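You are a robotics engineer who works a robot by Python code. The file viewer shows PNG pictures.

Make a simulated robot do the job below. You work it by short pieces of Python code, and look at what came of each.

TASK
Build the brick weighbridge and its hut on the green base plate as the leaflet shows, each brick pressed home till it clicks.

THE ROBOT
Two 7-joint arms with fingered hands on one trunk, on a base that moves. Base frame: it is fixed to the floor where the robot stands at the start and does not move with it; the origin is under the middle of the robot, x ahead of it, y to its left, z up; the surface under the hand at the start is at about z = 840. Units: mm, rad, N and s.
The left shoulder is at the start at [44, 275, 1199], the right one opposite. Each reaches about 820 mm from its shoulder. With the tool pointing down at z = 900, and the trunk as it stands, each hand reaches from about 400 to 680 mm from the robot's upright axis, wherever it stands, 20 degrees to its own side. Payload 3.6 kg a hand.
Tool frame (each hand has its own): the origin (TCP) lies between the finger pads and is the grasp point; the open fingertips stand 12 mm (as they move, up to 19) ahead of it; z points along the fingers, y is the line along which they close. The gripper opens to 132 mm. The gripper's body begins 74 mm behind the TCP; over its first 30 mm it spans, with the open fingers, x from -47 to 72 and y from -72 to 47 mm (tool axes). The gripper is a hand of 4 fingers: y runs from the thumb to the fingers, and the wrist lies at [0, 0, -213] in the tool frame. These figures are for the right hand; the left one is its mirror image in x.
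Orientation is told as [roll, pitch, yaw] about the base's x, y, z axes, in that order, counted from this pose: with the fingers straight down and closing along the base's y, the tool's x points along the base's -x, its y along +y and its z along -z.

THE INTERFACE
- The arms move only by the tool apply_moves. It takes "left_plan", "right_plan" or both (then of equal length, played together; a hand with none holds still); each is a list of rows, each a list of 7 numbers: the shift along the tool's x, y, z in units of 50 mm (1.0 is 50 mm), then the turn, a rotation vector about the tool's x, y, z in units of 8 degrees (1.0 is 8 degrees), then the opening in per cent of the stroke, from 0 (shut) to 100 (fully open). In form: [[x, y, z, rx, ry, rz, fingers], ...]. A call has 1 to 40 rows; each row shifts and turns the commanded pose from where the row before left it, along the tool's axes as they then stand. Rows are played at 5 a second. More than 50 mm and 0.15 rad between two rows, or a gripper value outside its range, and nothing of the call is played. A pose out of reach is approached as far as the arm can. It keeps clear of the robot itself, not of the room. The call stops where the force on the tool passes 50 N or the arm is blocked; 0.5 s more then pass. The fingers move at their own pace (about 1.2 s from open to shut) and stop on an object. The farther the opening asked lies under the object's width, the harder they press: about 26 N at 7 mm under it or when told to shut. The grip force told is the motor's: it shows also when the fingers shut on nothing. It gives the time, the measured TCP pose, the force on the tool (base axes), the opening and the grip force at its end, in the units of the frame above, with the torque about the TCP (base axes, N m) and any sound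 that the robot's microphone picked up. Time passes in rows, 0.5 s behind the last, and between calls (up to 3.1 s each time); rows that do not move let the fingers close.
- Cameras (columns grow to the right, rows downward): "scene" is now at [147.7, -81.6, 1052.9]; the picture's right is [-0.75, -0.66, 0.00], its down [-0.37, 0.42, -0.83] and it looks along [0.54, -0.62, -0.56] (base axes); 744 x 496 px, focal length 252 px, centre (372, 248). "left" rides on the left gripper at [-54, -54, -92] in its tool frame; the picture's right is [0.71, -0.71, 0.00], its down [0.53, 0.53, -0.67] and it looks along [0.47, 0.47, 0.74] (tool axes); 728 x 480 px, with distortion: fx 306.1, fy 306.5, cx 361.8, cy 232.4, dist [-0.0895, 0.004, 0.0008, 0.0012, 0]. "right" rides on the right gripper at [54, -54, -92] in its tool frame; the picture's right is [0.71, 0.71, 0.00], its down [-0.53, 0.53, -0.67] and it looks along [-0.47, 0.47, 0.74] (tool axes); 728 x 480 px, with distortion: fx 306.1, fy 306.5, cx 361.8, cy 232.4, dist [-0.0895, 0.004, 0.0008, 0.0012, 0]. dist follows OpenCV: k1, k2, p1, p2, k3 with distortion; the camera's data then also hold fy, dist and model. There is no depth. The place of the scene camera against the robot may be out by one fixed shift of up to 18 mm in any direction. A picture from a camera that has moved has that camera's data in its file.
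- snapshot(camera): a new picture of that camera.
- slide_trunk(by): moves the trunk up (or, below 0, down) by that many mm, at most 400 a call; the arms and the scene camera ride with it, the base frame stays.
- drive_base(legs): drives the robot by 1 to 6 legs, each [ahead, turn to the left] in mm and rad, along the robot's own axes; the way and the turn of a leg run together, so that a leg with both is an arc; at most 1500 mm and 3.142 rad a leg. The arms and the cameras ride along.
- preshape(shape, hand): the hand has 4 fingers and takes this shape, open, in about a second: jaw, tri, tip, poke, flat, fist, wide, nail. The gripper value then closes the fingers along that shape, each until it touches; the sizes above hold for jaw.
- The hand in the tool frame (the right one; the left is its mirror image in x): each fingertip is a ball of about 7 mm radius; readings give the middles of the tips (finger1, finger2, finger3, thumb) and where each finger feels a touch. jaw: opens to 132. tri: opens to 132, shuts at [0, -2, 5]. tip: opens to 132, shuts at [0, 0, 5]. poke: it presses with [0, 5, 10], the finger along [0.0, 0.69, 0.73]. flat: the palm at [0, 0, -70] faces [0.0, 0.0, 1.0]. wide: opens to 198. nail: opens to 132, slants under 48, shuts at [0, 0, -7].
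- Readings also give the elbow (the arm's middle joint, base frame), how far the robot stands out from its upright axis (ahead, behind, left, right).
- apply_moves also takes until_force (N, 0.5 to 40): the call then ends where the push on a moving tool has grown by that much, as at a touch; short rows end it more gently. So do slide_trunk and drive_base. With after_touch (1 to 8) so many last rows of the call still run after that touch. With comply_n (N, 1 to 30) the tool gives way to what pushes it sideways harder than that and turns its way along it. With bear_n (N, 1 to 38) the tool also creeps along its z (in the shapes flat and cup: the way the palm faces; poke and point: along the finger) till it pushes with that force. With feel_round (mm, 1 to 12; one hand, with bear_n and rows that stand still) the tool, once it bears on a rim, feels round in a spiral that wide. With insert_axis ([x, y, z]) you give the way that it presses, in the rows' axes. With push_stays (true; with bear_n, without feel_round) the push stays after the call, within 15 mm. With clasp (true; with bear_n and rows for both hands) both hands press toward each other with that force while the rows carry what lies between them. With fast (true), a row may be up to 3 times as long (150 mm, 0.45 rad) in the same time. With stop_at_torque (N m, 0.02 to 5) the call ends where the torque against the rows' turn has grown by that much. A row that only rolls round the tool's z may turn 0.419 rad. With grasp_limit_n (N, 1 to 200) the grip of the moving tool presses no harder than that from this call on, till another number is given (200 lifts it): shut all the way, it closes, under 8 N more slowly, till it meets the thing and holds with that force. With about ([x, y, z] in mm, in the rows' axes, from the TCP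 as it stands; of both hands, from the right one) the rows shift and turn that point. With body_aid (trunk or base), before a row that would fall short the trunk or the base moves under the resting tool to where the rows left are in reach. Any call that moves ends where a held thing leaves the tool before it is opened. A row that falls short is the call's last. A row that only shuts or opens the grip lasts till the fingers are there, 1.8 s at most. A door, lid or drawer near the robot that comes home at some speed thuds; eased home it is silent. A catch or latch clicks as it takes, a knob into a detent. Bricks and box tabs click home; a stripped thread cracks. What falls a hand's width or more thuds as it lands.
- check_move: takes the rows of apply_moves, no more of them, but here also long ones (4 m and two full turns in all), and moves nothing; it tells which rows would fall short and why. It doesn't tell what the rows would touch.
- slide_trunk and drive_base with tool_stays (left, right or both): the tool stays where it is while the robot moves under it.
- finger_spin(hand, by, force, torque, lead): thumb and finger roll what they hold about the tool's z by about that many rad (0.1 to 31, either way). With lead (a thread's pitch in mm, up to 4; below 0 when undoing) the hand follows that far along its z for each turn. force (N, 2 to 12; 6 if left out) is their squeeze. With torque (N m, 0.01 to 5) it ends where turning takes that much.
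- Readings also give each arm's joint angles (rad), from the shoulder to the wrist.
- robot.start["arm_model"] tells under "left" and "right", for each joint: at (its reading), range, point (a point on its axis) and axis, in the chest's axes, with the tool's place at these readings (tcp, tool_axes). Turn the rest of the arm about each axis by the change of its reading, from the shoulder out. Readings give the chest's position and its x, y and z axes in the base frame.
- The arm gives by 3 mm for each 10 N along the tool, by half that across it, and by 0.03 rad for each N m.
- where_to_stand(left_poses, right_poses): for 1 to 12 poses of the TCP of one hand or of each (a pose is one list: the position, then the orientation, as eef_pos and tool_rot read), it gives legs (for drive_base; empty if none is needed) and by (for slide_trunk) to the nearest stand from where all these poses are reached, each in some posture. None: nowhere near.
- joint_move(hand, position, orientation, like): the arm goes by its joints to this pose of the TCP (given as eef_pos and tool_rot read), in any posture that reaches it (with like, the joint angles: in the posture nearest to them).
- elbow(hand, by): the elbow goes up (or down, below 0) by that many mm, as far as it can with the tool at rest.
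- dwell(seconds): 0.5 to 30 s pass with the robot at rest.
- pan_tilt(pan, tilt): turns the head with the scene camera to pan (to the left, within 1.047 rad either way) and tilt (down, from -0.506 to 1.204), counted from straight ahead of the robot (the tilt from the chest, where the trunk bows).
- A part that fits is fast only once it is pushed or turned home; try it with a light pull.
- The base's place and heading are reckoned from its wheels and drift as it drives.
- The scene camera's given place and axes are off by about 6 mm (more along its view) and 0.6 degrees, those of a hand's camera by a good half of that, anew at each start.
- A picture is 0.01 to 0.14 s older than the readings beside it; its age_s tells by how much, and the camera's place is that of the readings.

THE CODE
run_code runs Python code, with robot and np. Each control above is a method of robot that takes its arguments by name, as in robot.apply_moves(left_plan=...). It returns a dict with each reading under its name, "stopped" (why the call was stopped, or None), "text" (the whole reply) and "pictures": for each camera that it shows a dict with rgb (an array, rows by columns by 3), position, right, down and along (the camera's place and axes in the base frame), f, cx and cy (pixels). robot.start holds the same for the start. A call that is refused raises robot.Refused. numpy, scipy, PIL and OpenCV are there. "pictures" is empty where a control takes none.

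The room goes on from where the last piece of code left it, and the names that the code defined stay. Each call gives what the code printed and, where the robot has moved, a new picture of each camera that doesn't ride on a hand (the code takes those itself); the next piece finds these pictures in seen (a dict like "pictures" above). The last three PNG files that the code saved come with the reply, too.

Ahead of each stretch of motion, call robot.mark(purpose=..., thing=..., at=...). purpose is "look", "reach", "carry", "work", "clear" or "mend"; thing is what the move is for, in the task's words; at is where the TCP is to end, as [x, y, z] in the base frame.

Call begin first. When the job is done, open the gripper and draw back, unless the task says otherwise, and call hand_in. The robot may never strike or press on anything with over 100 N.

Request:
begin()

```text
The code runs in /workdir/runs/start0.
time: 0.0
left_eef_pos: [350.1, -56.9, 1157.3]
left_tool_rot: [0.0, 0.001, 0.001]
left_ft_force: [0.8, 0.1, -0.2]
left_wrist_torque: [0.02, 0.0, 0.01]
left_opening: 131.9
left_grip_force: 0.0
left_shape: jaw
left_fingertips: [[-73.7, -0.3, 5.5], [-0.3, 73.3, 5.8], [72.8, 0.5, 5.2], [0.2, -72.4, 5.2]]
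left_joint angles: [1.925, 0.339, -1.084, 1.485, -1.253, 1.772, 0.047]
left_elbow: [336.3, 228.4, 1304.3]
right_eef_pos: [388.4, -450.5, 1156.0]
right_tool_rot: [-0.001, 0.0, 0.001]
right_ft_force: [-0.4, 1.0, 0.6]
right_wrist_torque: [-0.04, 0.02, 0.0]
right_opening: 131.9
right_grip_force: 0.2
right_shape: jaw
right_fingertips: [[72.7, -0.5, 4.5], [0.4, 72.4, 4.7], [-72.4, -0.1, 5.0], [-0.1, -72.4, 4.5]]
right_joint angles: [1.107, 1.552, -0.538, 1.761, -1.319, 2.011, 2.143]
right_elbow: [157.5, -568.2, 1242.6]
trunk travel left (down, up): [-450.0, 226.0]
robot x, y, heading: [-0.4, -1.5, 0.001]
stands out: [468.0, 250.0, 344.0, 630.0]
chest position: [4.8, -0.5, 1173.5]
chest axes: [[0.9998, 0.0, -0.0217], [0.0, 1.0, 0.0001], [0.0217, -0.0001, 0.9998]]
head pan, tilt: [-0.853, 0.597]
at 0 s; pictures: scene
```

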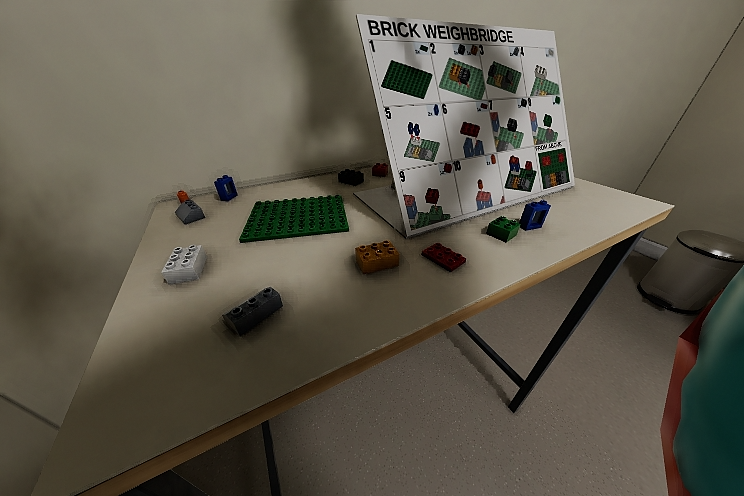

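```python
import numpy as np, cv2
from PIL import Image
print(robot.start.keys())
print(robot.start['text'] if 'text' in robot.start else '')
print(robot.start['arm_model'])
P={}
for c in ['scene','left','right']:
    r=robot.snapshot(camera=c)
    p=r['pictures'][c]
    P[c]=p
    print(c,{k:v for k,v in p.items() if k!='rgb'})
Image.fromarray(P['left']['rgb']).save('l.png')
Image.fromarray(P['right']['rgb']).save('r.png')
im=Image.fromarray(P['scene']['rgb']).crop((340,0,600,250)).resize((1300,1250),Image.LANCZOS); im.save('s.png')
```

```text
dict_keys(['stopped', 'text', 'time', 'left_eef_pos', 'left_tool_rot', 'left_ft_force', 'left_wrist_torque', 'left_opening', 'left_grip_force', 'left_shape', 'left_fingertips', 'left_joint angles', 'left_elbow', 'right_eef_pos', 'right_tool_rot', 'right_ft_force', 'right_wrist_torque', 'right_opening', 'right_grip_force', 'right_shape', 'right_fingertips', 'right_joint angles', 'right_elbow', 'trunk travel left (down, up)', 'robot x, y, heading', 'stands out', 'chest position', 'chest axes', 'head pan, tilt', 'pictures', 'arm_model'])
time: 0.0
left_eef_pos: [350.1, -56.9, 1157.3]
left_tool_rot: [0.0, 0.001, 0.001]
left_ft_force: [0.8, 0.1, -0.2]
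left_wrist_torque: [0.02, 0.0, 0.01]
left_opening: 131.9
left_grip_force: 0.0
left_shape: jaw
left_fingertips: [[-73.7, -0.3, 5.5], [-0.3, 73.3, 5.8], [72.8, 0.5, 5.2], [0.2, -72.4, 5.2]]
left_joint angles: [1.925, 0.339, -1.084, 1.485, -1.253, 1.772, 0.047]
left_elbow: [336.3, 228.4, 1304.3]
right_eef_pos: [388.4, -450.5, 1156.0]
right_tool_rot: [-0.001, 0.0, 0.001]
right_ft_force: [-0.4, 1.0, 0.6]
right_wrist_torque: [-0.04, 0.02, 0.0]
right_opening: 131.9
right_grip_force: 0.2
right_shape: jaw
right_fingertips: [[72.7, -0.5, 4.5], [0.4, 72.4, 4.7], [-72.4, -0.1, 5.0], [-0.1, -72.4, 4.5]]
right_joint angles: [1.107, 1.552, -0.538, 1.761, -1.319, 2.011, 2.143]
right_elbow: [157.5, -568.2, 1242.6]
trunk travel left (down, up): [-450.0, 226.0]
robot x, y, heading: [-0.4, -1.5, 0.001]
stands out: [468.0, 250.0, 344.0, 630.0]
chest position: [4.8, -0.5, 1173.5]
chest axes: [[0.9998, 0.0, -0.0217], [0.0, 1.0, 0.0001], [0.0217, -0.0001, 0.9998]]
head pan, tilt: [-0.853, 0.597]
{'left': {'at': [1.92492, 0.33842, -1.08455, 1.48528, -1.25245, 1.77081, 0.04643], 'range': [[-1.15192, 2.96706], [-0.40143, 2.56563], [-2.56563, 2.56563], [0.03491, 2.51327], [-2.86234, 2.86234], [-2.00713, 2.00713], [-3.00197, 3.00197]], 'point': [[19.0, 214.7, 1.5], [37.9, 274.7, 27.4], [125.6, 268.5, 59.5], [326.4, 225.7, 139.3], [349.3, 136.0, 167.1], [339.6, -55.7, 205.8], [340.8, -55.7, 150.8]], 'axis': [[0.0002, -0.9554, -0.2955], [-0.3475, -0.2771, 0.8958], [-0.937, 0.0657, -0.3432], [0.3242, -0.203, -0.924], [0.0498, 0.979, -0.1976], [0.9987, -0.0464, 0.0218], [-0.0218, 0.0, 0.9998]], 'slides': [False, False, False, False, False, False, False], 'tcp': [344.2, -55.7, -7.0], 'tool_axes': [[-0.9998, -0.0001, -0.0218], [-0.0001, 1.0, 0.0], [0.0218, 0.0, -0.9998]]}, 'right': {'at': [1.10689, 1.55247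, -0.53774, 1.76121, -1.31895, 2.01132, 2.14257], 'range': [[-1.15192, 2.96706], [-0.40143, 2.56563], [-2.56563, 2.56563], [0.03491, 2.51327], [-2.86234, 2.86234], [-2.00713, 2.00713], [-3.00197, 3.00197]], 'point': [[19.0, -214.5, 1.5], [37.0, -279.3, 12.1], [63.2, -368.1, 25.9], [148.2, -566.0, 72.0], [229.9, -546.3, 119.7], [377.0, -450.4, 206.4], [378.2, -450.5, 151.4]], 'axis': [[-0.0002, -0.9553, 0.2956], [-0.4467, -0.2643, -0.8547], [0.2798, -0.9487, 0.1472], [-0.5011, -0.0136, 0.8653], [0.7512, 0.4897, 0.4427], [-0.541, 0.8409, -0.0121], [0.0218, -0.0004, -0.9998]], 'slides': [False, False, False, False, False, False, False], 'tcp': [381.7, -450.5, -6.5], 'tool_axes': [[-0.9998, 0.0, -0.0218], [0.0001, 1.0, -0.0004], [0.0218, -0.0004, -0.9998]]}}
scene {'position': array([ 147.7,  -81.6, 1052.9]), 'right': array([-7.537e-01, -6.572e-01,  6.000e-04]), 'down': array([-0.3699,  0.4235, -0.8269]), 'along': array([ 0.5432, -0.6235, -0.5623]), 'f': 251.6, 'cx': 372.0, 'cy': 248.0, 'age_s': 0.037}
left {'position': array([ 404.6, -110. , 1250.1]), 'right': array([-0.707 , -0.7072,  0.001 ]), 'down': array([-0.5254,  0.5262,  0.6686]), 'along': array([-0.4734,  0.4722, -0.7436]), 'f': 306.1, 'cx': 361.8, 'cy': 232.4, 'fy': 306.5, 'dist': array([-0.0895,  0.004 ,  0.0008,  0.0012,  0.    ]), 'model': 'radial', 'age_s': 0.043}
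right {'position': array([ 335. , -503.5, 1248.4]), 'right': array([-7.075e-01,  7.067e-01,  4.000e-04]), 'down': array([0.5256, 0.5258, 0.6687]), 'along': array([ 0.4724,  0.4734, -0.7435]), 'f': 306.1, 'cx': 361.8, 'cy': 232.4, 'fy': 306.5, 'dist': array([-0.0895,  0.004 ,  0.0008,  0.0012,  0.    ]), 'model': 'radial', 'age_s': 0.044}
at 0 s; pictures: l.png, r.png, s.png
```

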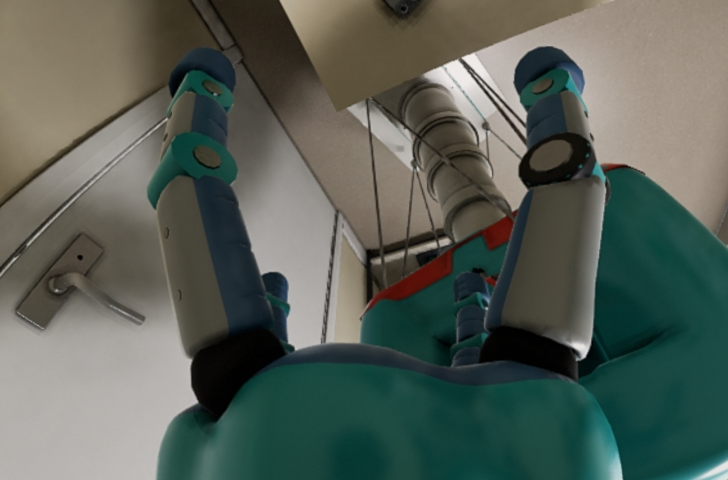

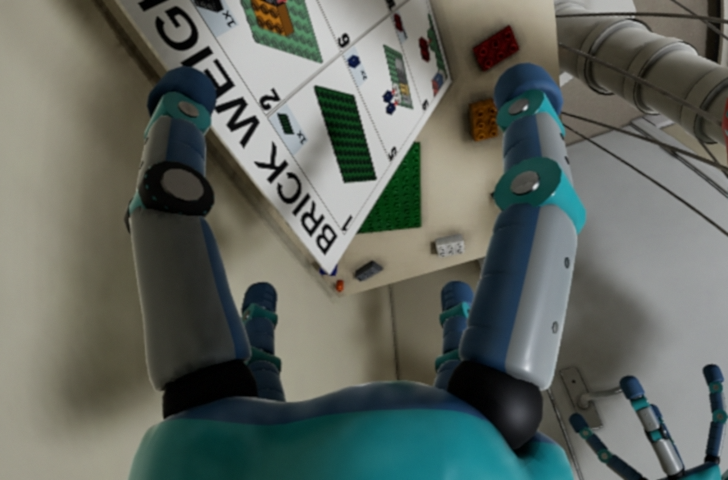

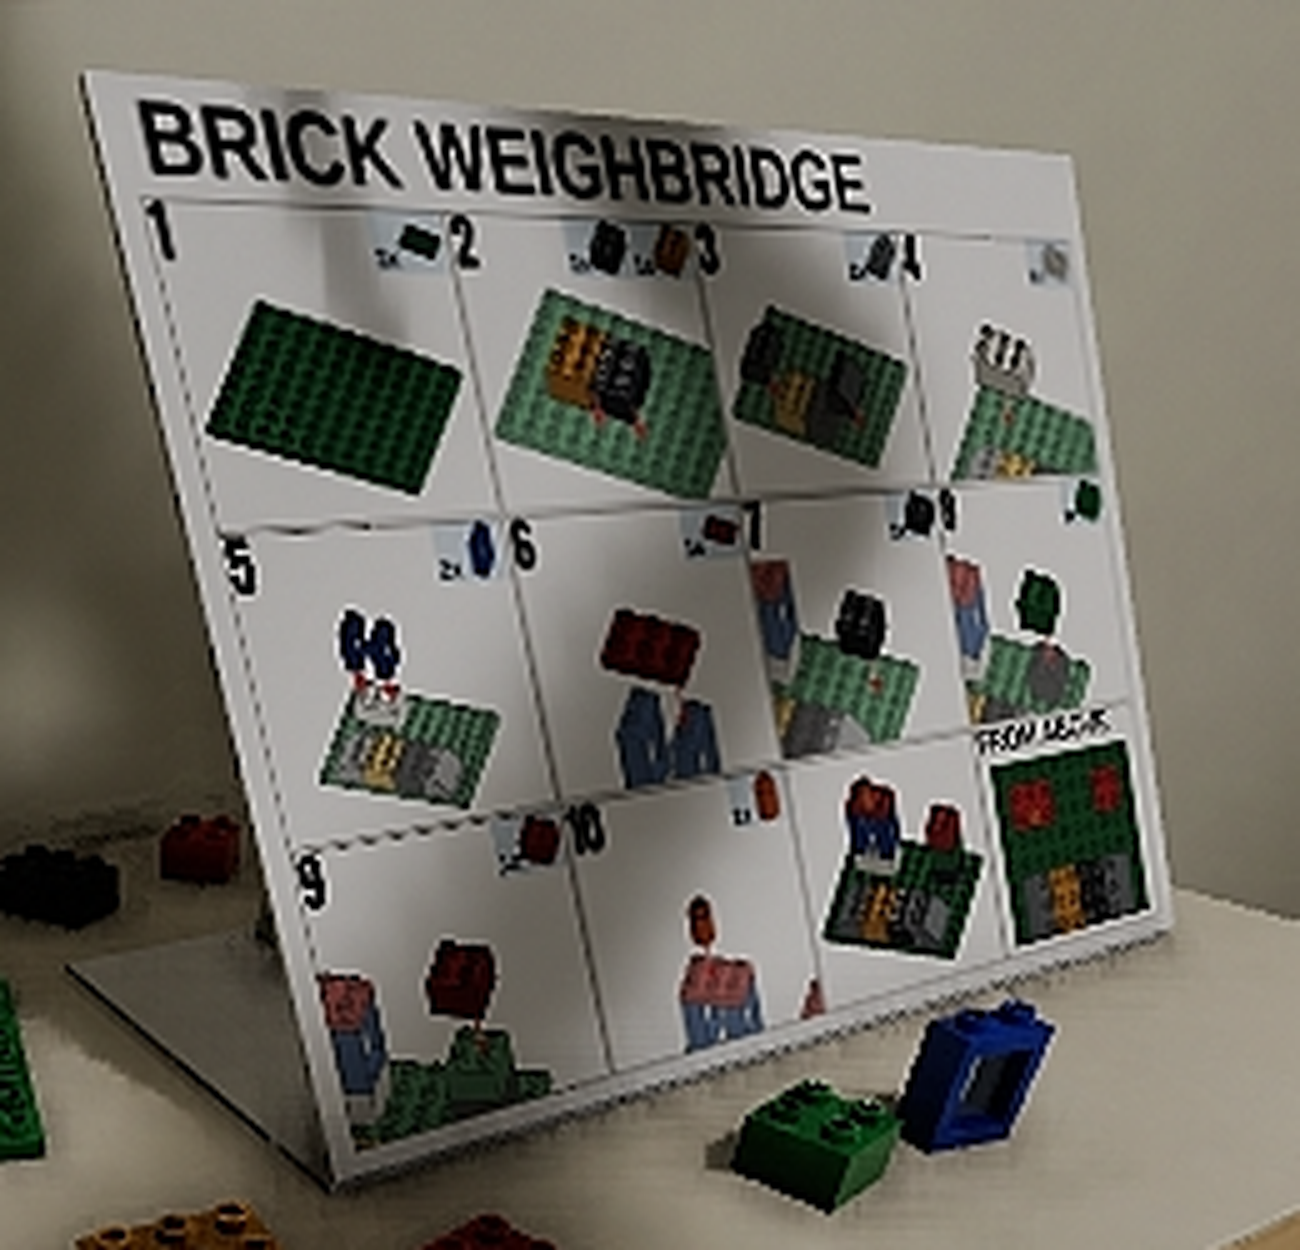

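```python
from scipy.spatial.transform import Rotation as Rot
def ray(p,u,v):
    if 'dist' in p and p.get('dist') is not None:
        K=np.array([[p['f'],0,p['cx']],[0,p.get('fy',p['f']),p['cy']],[0,0,1]])
        xy=cv2.undistortPoints(np.array([[[u,v]]],float),K,np.array(p['dist'],float))[0,0]
    else:
        xy=np.array([(u-p['cx'])/p['f'],(v-p['cy'])/p['f']])
    d=xy[0]*np.array(p['right'])+xy[1]*np.array(p['down'])+np.array(p['along'])
    return d/np.linalg.norm(d)
def onz(p,u,v,z):
    d=ray(p,u,v);o=np.array(p['position']);return o+d*(z-o[2])/d[2]
def proj(p,X):
    X=np.asarray(X,float);d=X-np.array(p['position'])
    z=d@np.array(p['along']);x=d@np.array(p['right'])/z;y=d@np.array(p['down'])/z
    if p.get('dist') is not None:
        k1,k2,p1,p2,k3=p['dist'];r2=x*x+y*y;g=1+k1*r2+k2*r2*r2+k3*r2**3
        x,y=x*g+2*p1*x*y+p2*(r2+2*x*x),y*g+p1*(r2+2*y*y)+2*p2*x*y
    return np.stack([p['cx']+p['f']*x,p['cy']+p.get('fy',p['f'])*y],-1)
def rect(p,O,U,V,nu,nv,interp=cv2.INTER_CUBIC):
    j,i=np.meshgrid(np.arange(nu),np.arange(nv))
    X=np.array(O,float)+j[...,None]*np.array(U,float)+i[...,None]*np.array(V,float)
    uv=proj(p,X).astype(np.float32)
    return cv2.remap(p['rgb'],uv[...,0],uv[...,1],interp)
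def gam(a,g=0.6):
    return (255*(a/255.)**g).astype(np.uint8)
def crop(p,box,s,name,g=0.7):
    im=Image.fromarray(gam(p['rgb'],g)).crop(box); im=im.resize((int(im.width*s),int(im.height*s)),Image.BICUBIC); im.save(name)
S0=P['scene']
top=rect(S0,[750,100,840],[0,-1,0],[-1,0,0],1000,750)
top=gam(top).copy()
for x in range(0,751,100):
    cv2.putText(top,str(x),(2,750-x),0,0.5,(255,255,0),1); cv2.line(top,(0,750-x),(10,750-x),(255,255,0))
for y in range(100,-901,-100):
    cv2.putText(top,str(y),(100-y,15),0,0.5,(255,255,0),1); cv2.line(top,(100-y,0),(100-y,10),(255,255,0))
Image.fromarray(top).save('top.png')
crop(S0,(140,150,420,350),5,'a.png')
crop(S0,(320,140,600,300),5,'b.png')
for n,(u,v) in dict(pl1=(240,242),pl2=(349,231),pl3=(342,196),pl4=(255,203),leafL=(406,238),leafR=(575,186),tabR=(675,205),tabFL=(157,196)).items(): print(n,onz(S0,u,v,840).round())
```

```text
pl1 [ 519. -195.  840.]
pl2 [ 416. -330.  840.]
pl3 [ 534. -426.  840.]
pl4 [ 640. -284.  840.]
leafL [ 331. -375.  840.]
leafR [ 163. -830.  840.]
tabR [  -5. -835.  840.]
tabFL [ 834. -163.  840.]
at 0 s; pictures: top.png, a.png, b.png
```

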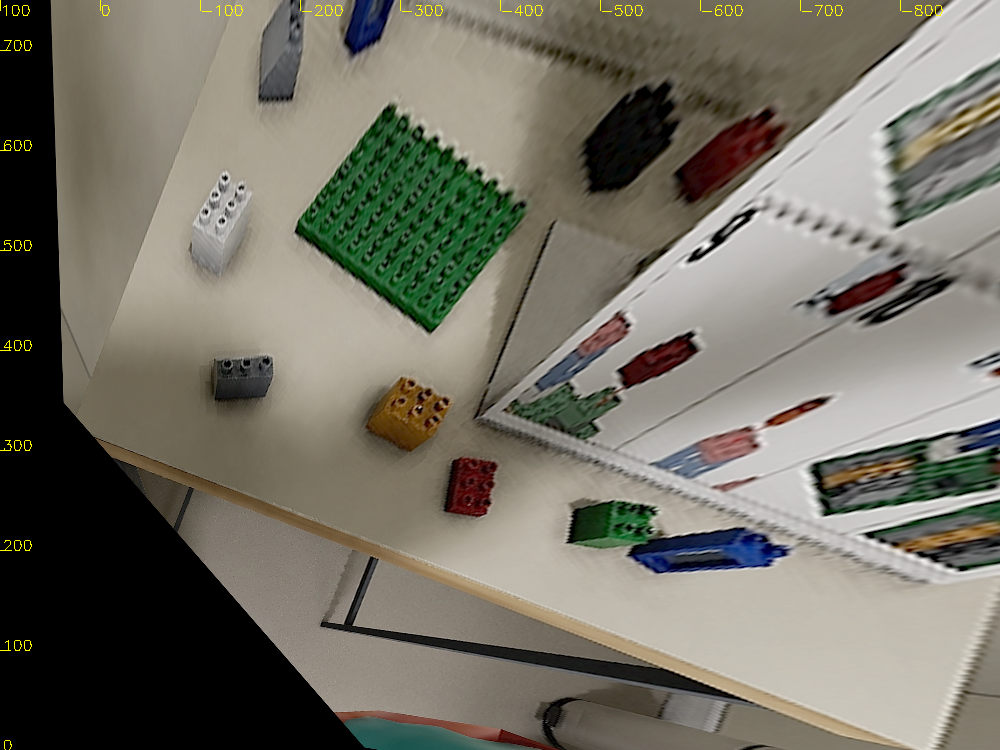

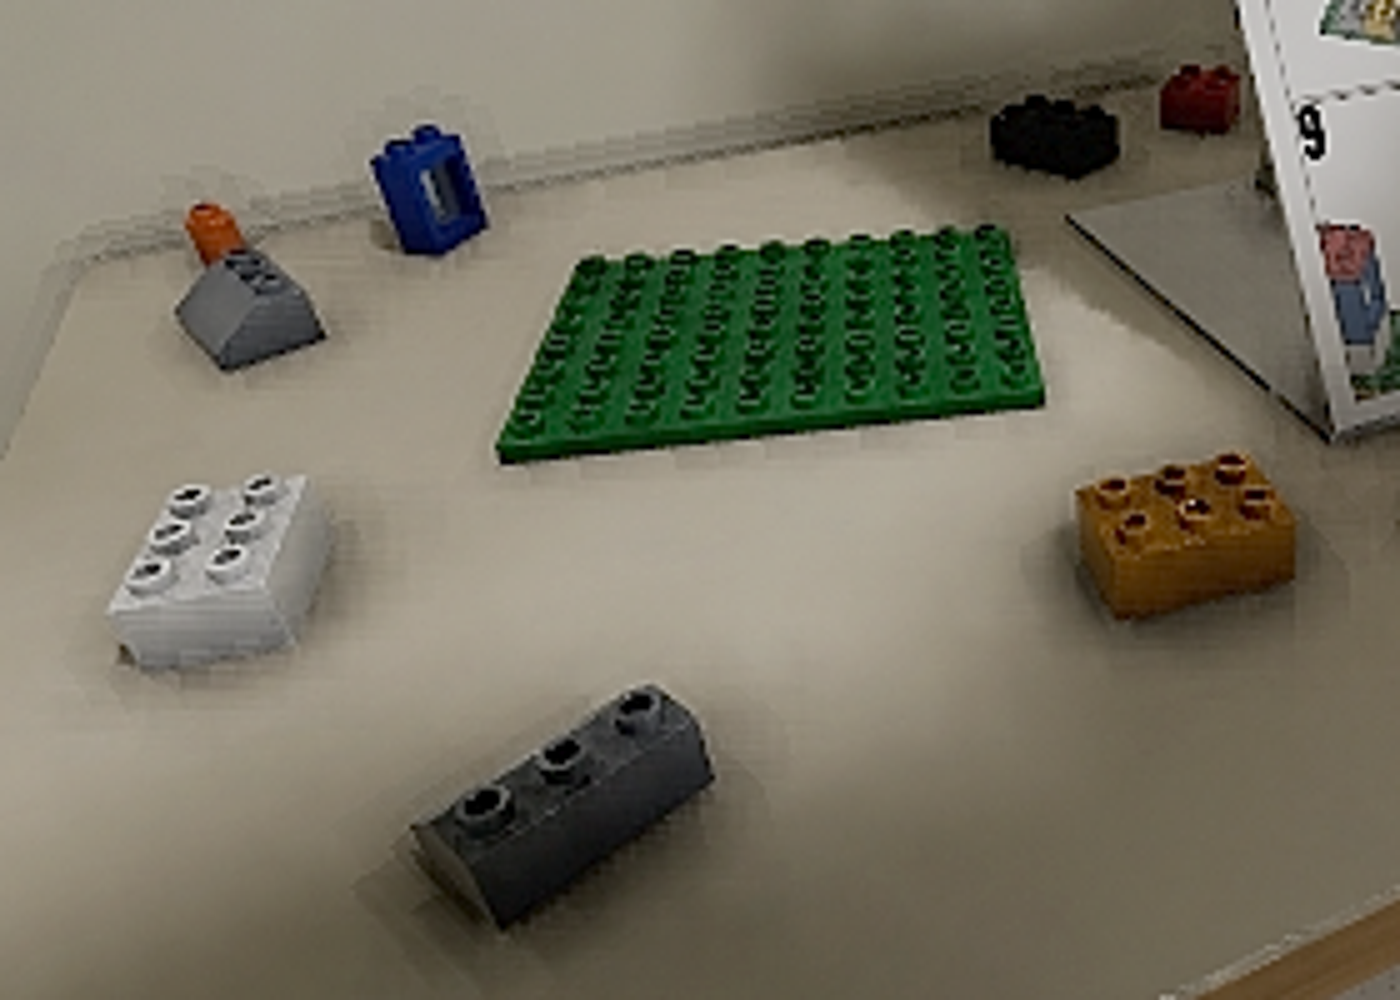

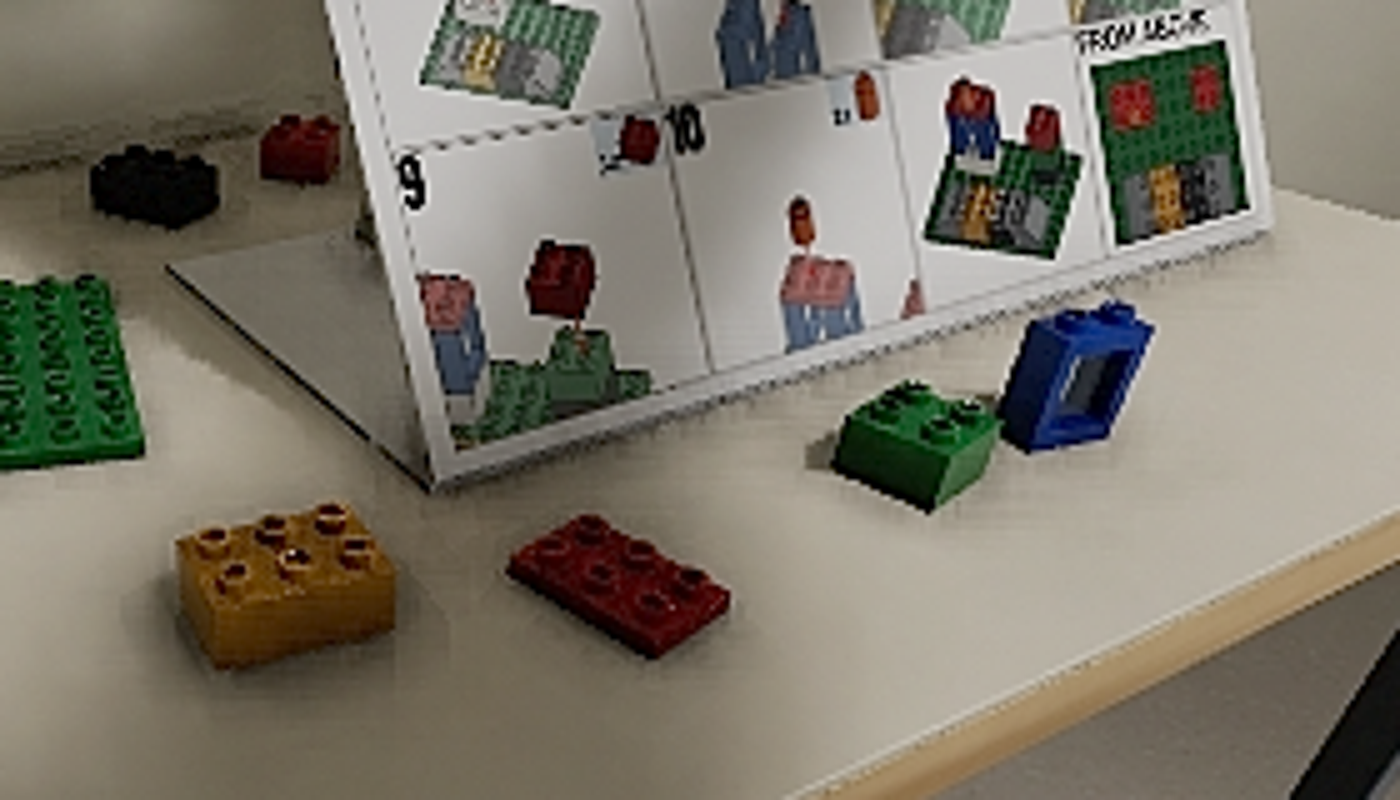

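```python
def tri(obs):
    A=np.zeros((3,3));b=np.zeros(3);L=[]
    for p,u,v in obs:
        d=ray(p,u,v);o=np.array(p['position']);M=np.eye(3)-np.outer(d,d);A+=M;b+=M@o;L.append((M,o))
    X=np.linalg.solve(A,b)
    return X,[round(float(np.linalg.norm(M@(X-o))),1) for M,o in L]
R0=P['right'];L0=P['left']
crop(R0,(220,0,600,320),4,'a.png')
crop(L0,(260,0,640,260),3,'b.png')
print(tri([(S0,357,14),(R0,331,276)]))
print(tri([(S0,406,238),(R0,452,81)]))
print(tri([(S0,240,242),(R0,422,227)]))
print(tri([(S0,349,231),(R0,419,142)]))
```

```text
(array([ 458.02890711, -408.37180244, 1120.91619131]), [1.2, 1.2])
(array([ 325.50607477, -354.05517127,  854.09842611]), [6.4, 6.4])
(array([ 503.3477079 , -188.47801477,  851.23170305]), [2.2, 2.2])
(array([ 407.58687328, -317.2305674 ,  851.12696292]), [4.8, 4.8])
at 0 s; pictures: a.png, b.png
```

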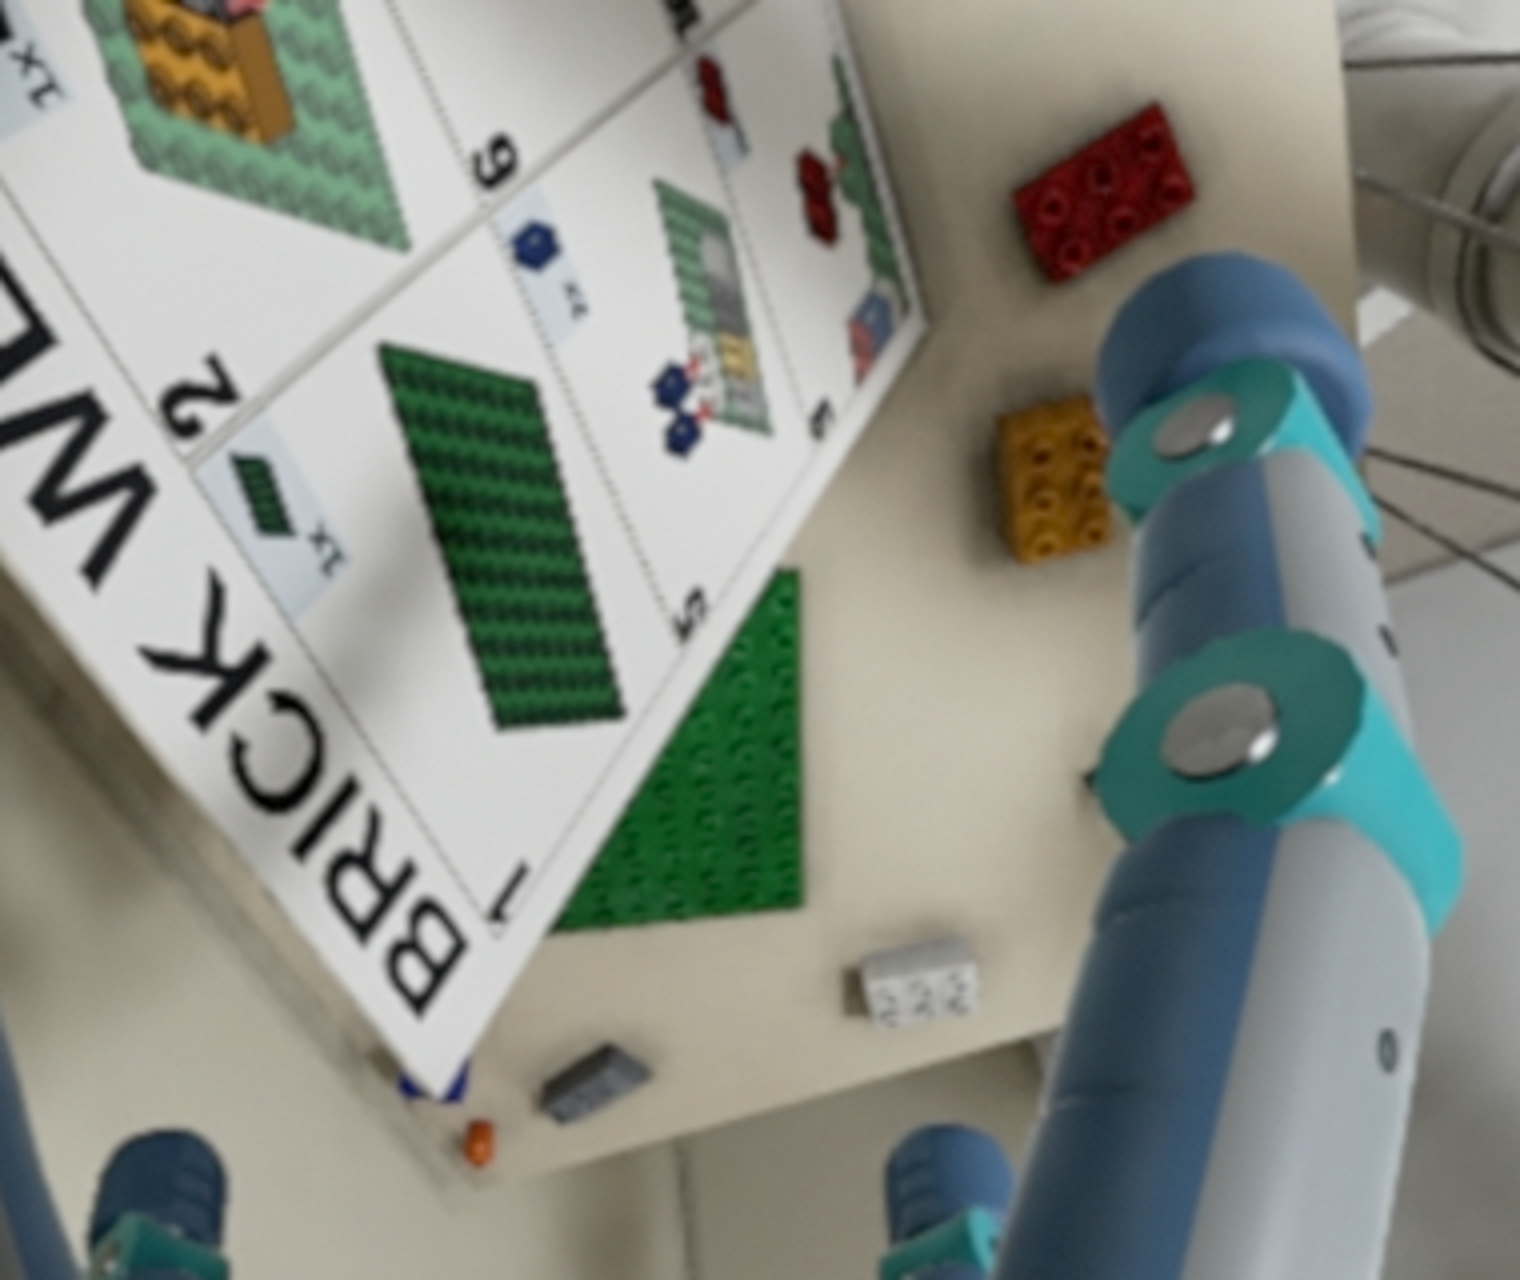

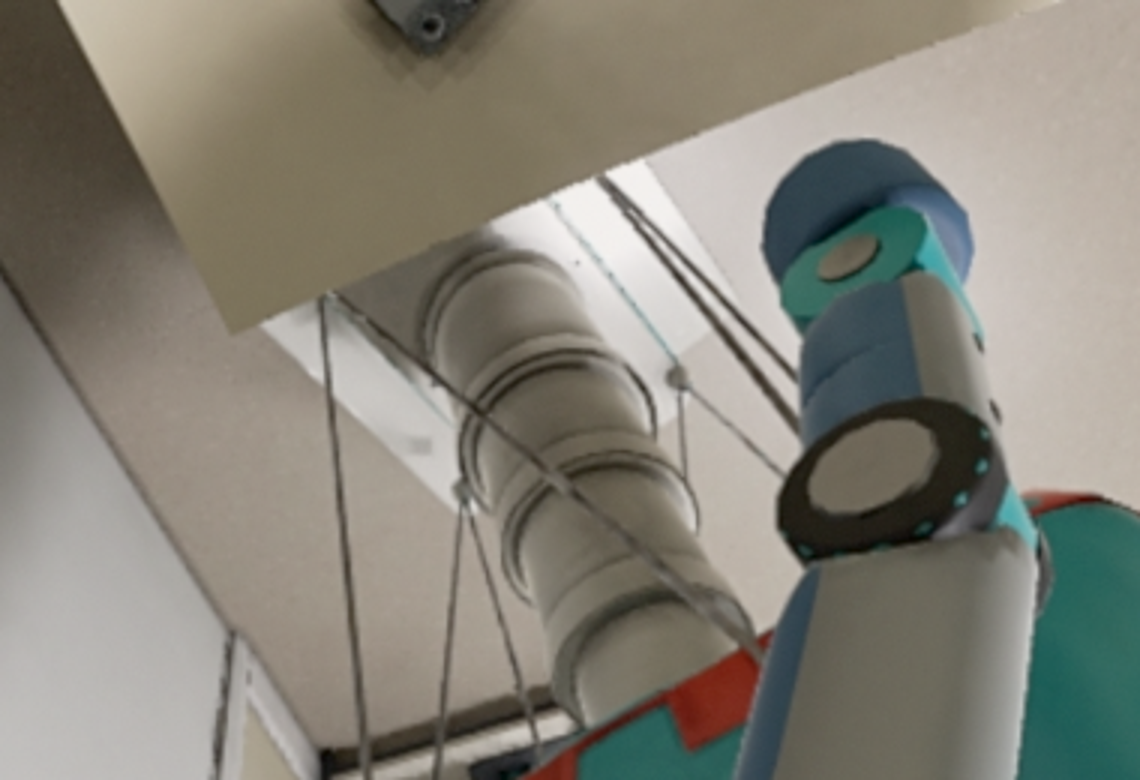

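```python
AM=robot.start['arm_model']
def fk(hand,q,st):
    m=AM[hand];R=np.eye(3);t=np.zeros(3);pts=[];axs=[]
    for i in range(7):
        p=np.array(m['point'][i]);a=np.array(m['axis'][i]);a=a/np.linalg.norm(a)
        pts.append(R@p+t);axs.append(R@a)
        Ri=Rot.from_rotvec(a*(q[i]-m['at'][i])).as_matrix()
        t=R@(p-Ri@p)+t;R=R@Ri
    tcp=R@np.array(m['tcp'])+t;T=R@np.array(m['tool_axes']).T
    C=np.array(st['chest axes']).T;c=np.array(st['chest position'])
    return C@tcp+c,C@T,np.array(pts)@C.T+c,np.array(axs)@C.T
RD=np.diag([-1.,1,-1])
def rpy2R(r): return Rot.from_euler('xyz',r).as_matrix()@RD
def R2rpy(R): return Rot.from_matrix(R@RD.T).as_euler('xyz')
st=robot.start
for h in ['left','right']:
    p,T,pts,ax=fk(h,st[h+'_joint angles'],st);print(p.round(1),R2rpy(T).round(3));print(pts.round())
print('corner',onz(L0,338,110,845))
print('edge',onz(L0,280,0,845),onz(L0,612,0,845))
print('door floor',onz(L0,245,75,0),onz(L0,338,212,0),onz(L0,368,250,0),onz(L0,440,232,0))
print('base',[onz(L0,u,v,250).round() for u,v in [(348,108),(415,170),(505,108),(475,54)]])
print('R far',[onz(R0,u,v,845).round() for u,v in [(340,296),(488,257),(554,0),(560,80),(240,175)]])
# leaflet rectified from scene
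A=np.array([326,-362,845.]);TL=np.array([458,-408,1121.])
a=np.array([-0.349,-0.937,0]);
up=TL-A; up-=a*(up@a);H=np.linalg.norm(up);up/=H;print(H,up)
im=rect(S0,TL-a*20+up*15,a/3,-up/3,1560,1020)
Image.fromarray(gam(im)).save('a.png')
```

```text
[ 349.1  -55.9 1159.3] [ 0.    -0.001  0.001]
[[  24.  214. 1175.]
 [  43.  274. 1200.]
 [ 132.  268. 1230.]
 [ 334.  225. 1306.]
 [ 358.  136. 1333.]
 [ 349.  -56. 1372.]
 [ 349.  -56. 1317.]]
[ 386.4 -450.9 1158.6] [ 0. -0. -0.]
[[  24. -215. 1175.]
 [  42. -280. 1185.]
 [  69. -369. 1198.]
 [ 155. -566. 1242.]
 [ 237. -547. 1288.]
 [ 386. -451. 1372.]
 [ 386. -451. 1317.]]
corner [323.16091877  15.54346875 845.        ]
edge [453.88395352 -32.06793942 845.        ] [ 197.97776753 -310.62542944  845.        ]
door floor [506.44468224 425.32045074   0.        ] [-203.34662939  670.58842588    0.        ] [-513.48819052  755.26493934    0.        ] [-694.23969578  376.95355013    0.        ]
base [array([185., 172., 250.]), array([-151.,  163.,  250.]), array([-176., -200.,  250.]), array([  34., -216.,  250.])]
R far [array([ 757., -148.,  845.]), array([463., -28., 845.]), array([ 192., -343.,  845.]), array([ 226., -253.,  845.]), array([ 640., -464.,  845.])]
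309.36580421994626 [ 0.42333336 -0.15767464  0.89214773]
at 0 s; pictures: a.png
```

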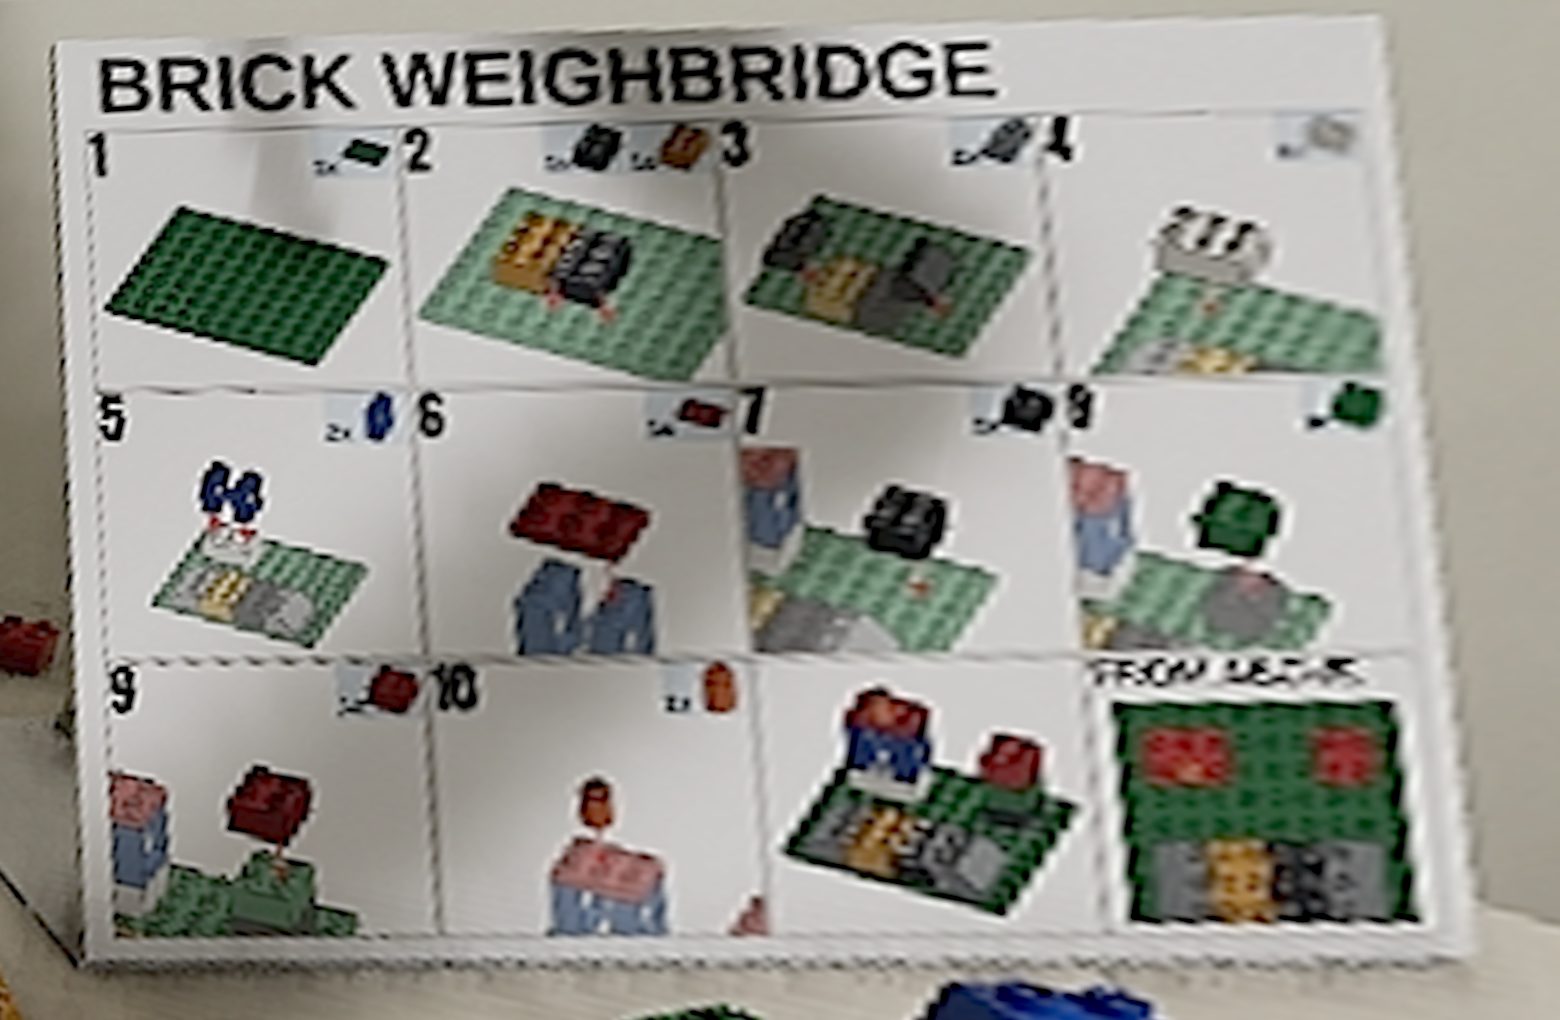

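```python
crop(L0,(330,40,728,400),3.5,'a.png')
crop(R0,(540,0,728,260),4,'b.png')
def ony(p,u,v,y):
    d=ray(p,u,v);o=np.array(p['position']);return o+d*(y-o[1])/d[1]
print('front anchor',ony(L0,512,216,0).round())
for uv in [(368,303),(383,290),(400,283),(450,255),(512,220),(610,167),(645,170),(368,98),(414,163),(486,125),(460,60)]:
    print(uv,[onz(L0,*uv,z).round()[:2] for z in (1000,900,800,300,200)])
for uv in [(662,430),(680,335),(700,310),(744,265)]:
    d=ray(S0,*uv);print(uv,d.round(2),[(S0['position']+d*s).round() for s in (100,150,200,250)])
```

```text
front anchor [-583.   -0.  286.]
(368, 303) [array([146., 136.]), array([ 42., 235.]), array([-61., 333.]), array([-578.,  825.]), array([-682.,  923.])]
(383, 290) [array([153., 102.]), array([ 52., 186.]), array([-48., 271.]), array([-552.,  694.]), array([-652.,  778.])]
(400, 283) [array([148.,  76.]), array([ 46., 151.]), array([-57., 225.]), array([-570.,  597.]), array([-672.,  671.])]
(450, 255) [array([146.,   0.]), array([42., 44.]), array([-61.,  89.]), array([-578.,  309.]), array([-682.,  353.])]
(512, 220) [array([143., -79.]), array([ 39., -66.]), array([-66., -54.]), array([-589.,    8.]), array([-693.,   21.])]
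(610, 167) [array([ 135., -183.]), array([  27., -213.]), array([ -81., -242.]), array([-621., -389.]), array([-728., -418.])]
(645, 170) [array([ 104., -212.]), array([ -16., -253.]), array([-136., -294.]), array([-737., -497.]), array([-858., -538.])]
(368, 98) [array([344., -57.]), array([320., -35.]), array([295., -14.]), array([174.,  93.]), array([150., 114.])]
(414, 163) [array([272., -46.]), array([219., -20.]), array([166.,   6.]), array([-99., 135.]), array([-152.,  160.])]
(486, 125) [array([ 258., -113.]), array([ 199., -114.]), array([ 140., -115.]), array([-154., -121.]), array([-213., -123.])]
(460, 60) [array([ 316., -126.]), array([ 281., -132.]), array([ 246., -139.]), array([  69., -170.]), array([  33., -177.])]
(662, 430) [-0.35 -0.64 -0.69] [array([ 113., -145.,  984.]), array([  95., -177.,  950.]), array([  77., -209.,  916.]), array([  60., -241.,  881.])]
(680, 335) [-0.31 -0.79 -0.52] [array([ 116., -161., 1001.]), array([ 101., -200.,  974.]), array([  85., -240.,  948.]), array([  69., -280.,  922.])]
(700, 310) [-0.32 -0.83 -0.46] [array([ 116., -164., 1007.]), array([ 100., -206.,  984.]), array([  84., -247.,  961.]), array([  68., -289.,  938.])]
(744, 265) [-0.33 -0.88 -0.35] [array([ 114., -169., 1018.]), array([  98., -213., 1001.]), array([  81., -257.,  984.]), array([  64., -301.,  967.])]
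at 0 s; pictures: a.png, b.png
```

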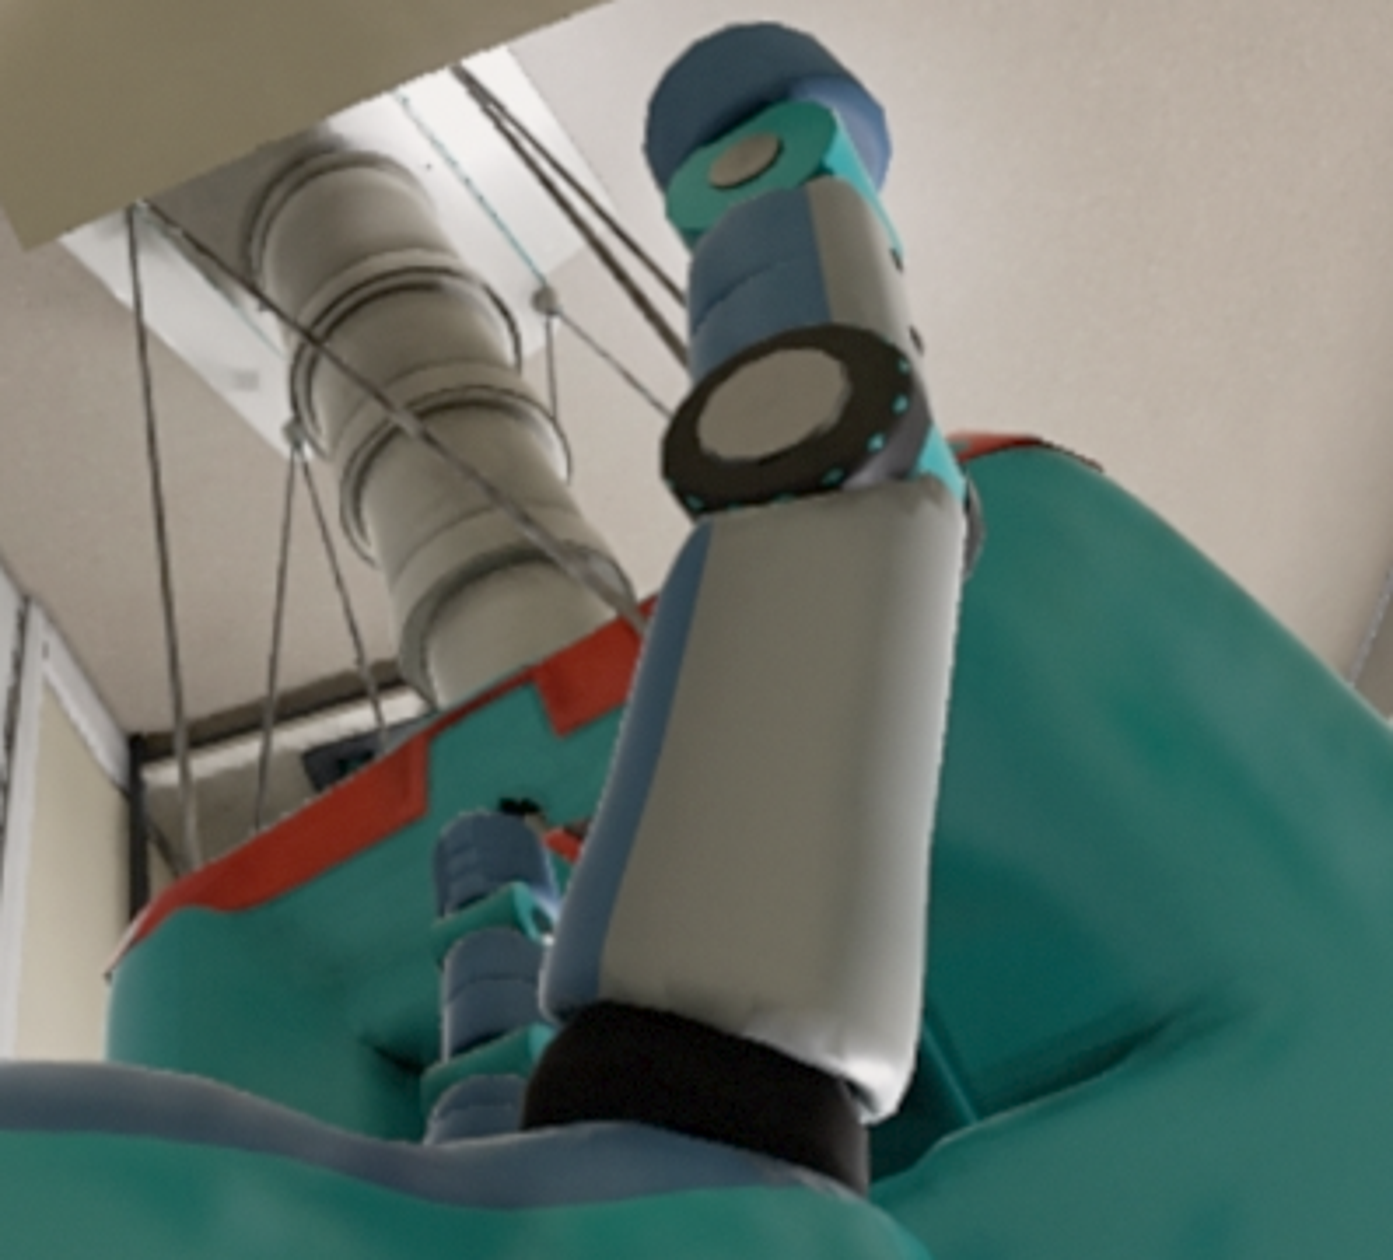

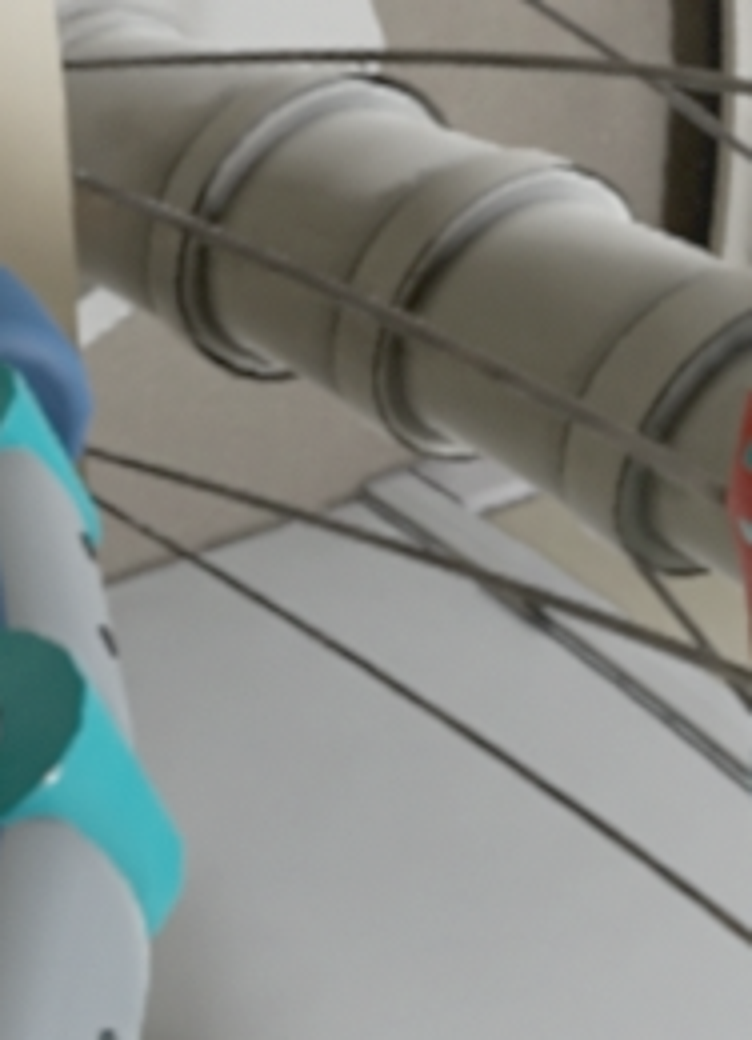

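```python
def pose(st,h): return np.array(st[h+'_eef_pos'],float),rpy2R(st[h+'_tool_rot'])
def row(p0,R0_,p1,R1,g):
    d=R0_.T@(np.array(p1)-p0)/50;r=Rot.from_matrix(R0_.T@R1).as_rotvec()/np.radians(8)
    return [float(x) for x in (*d,*r,g)]
p0,Rr=pose(st,'left')
import time
for tgt,yaw in [((300,0,860),0),((300,150,860),0),((250,300,860),0),((300,-120,860),0),((350,450,860),1.0),((560,450,860),1.0)]:
    t=time.time()
    r=robot.check_move(left_plan=[row(p0,Rr,tgt,rpy2R([0,0,yaw]),100)])
    print(tgt,yaw,round(time.time()-t,1),r['text'][:600])
print(r.keys())
C0=np.array([323,15.5,0]);ah=np.array([-0.358,-0.934,0]);nh=np.array([0.934,-0.358,0])
def an(X): X=np.array(X,float)-C0; return np.array([X@ah,X@nh,X[2]]).round()
print('right leg',an(onz(S0,513,411,0)),[an(onz(S0,636,237,z)) for z in (820,)])
print('left leg',[an(onz(S0,267,422,z)) for z in (700,600,500,400,300)],[an(onz(S0,276,494,z)) for z in (300,200,100,0)])
print('cross bar',[an(onz(S0,460,322,z)) for z in (0,100,150,200)],[an(onz(S0,522,384,z)) for z in (0,100,150,200)])
```

```text
(300, 0, 860) 0 0.2 every row is in reach
left fingertips at the last pose, as now bent (base frame): [[373.0, 1.0, 856.0], [300.0, 74.0, 856.0], [227.0, 1.0, 855.0], [300.0, -72.0, 856.0]]
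(300, 150, 860) 0 0.2 every row is in reach
left fingertips at the last pose, as now bent (base frame): [[373.0, 151.0, 856.0], [300.0, 224.0, 856.0], [227.0, 151.0, 855.0], [300.0, 78.0, 856.0]]
(250, 300, 860) 0 0.5 left hand would fall short: row 1 (row 1: joint 4, 6 at its end (1 is at the shoulder); short by 60.0 mm and 0.0 rad; another posture of the arm reaches the last pose; with body_aid the robot looks for a place from which the rows are in reach)
left fingertips at the last pose, as now bent (base frame): [[323.0, 301.0, 856.0], [250.0, 374.0, 855.0], [177.0, 301.0, 855.0], [250.0, 228.0, 855.0]]
(300, -120, 860) 0 0.2 every row is in reach
left fingertips at the last pose, as now bent (base frame): [[372.0, -119.0, 855.0], [300.0, -46.0, 855.0], [226.0, -119.0, 855.0], [299.0, -192.0, 855.0]]
(350, 450, 860) 1.0 0.2 every row is in reach
left fingertips at the last pose, as now bent (base frame): [[390.0, 513.0, 856.0], [289.0, 491.0, 855.0], [311.0, 390.0, 856.0], [411.0, 412.0, 856.0]]
(560, 450, 860) 1.0 0.3 every row is in reach
left fingertips at the last pose, as now bent (base frame): [[600.0, 512.0, 856.0], [499.0, 490.0, 856.0], [521.0, 390.0, 856.0], [621.0, 411.0, 856.0]]
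dict_keys(['stopped', 'text', 'every row is in reach', 'left fingertips at the last pose, as now bent (base frame)', 'pictures'])
right leg [837.  11.   0.] [array([741., -14., 820.])]
left leg [array([103.,  52., 700.]), array([ 88., 104., 600.]), array([ 74., 155., 500.]), array([ 60., 206., 400.]), array([ 45., 258., 300.])] [array([ 40., 104., 300.]), array([ 25., 134., 200.]), array([ 10., 165., 100.]), array([ -5., 196.,   0.])]
cross bar [array([964., 421.,   0.]), array([887., 369., 100.]), array([848., 342., 150.]), array([810., 316., 200.])] [array([960.,  61.,   0.]), array([883.,  43., 100.]), array([845.,  34., 150.]), array([806.,  25., 200.])]
at 0 s; pictures: scene
```

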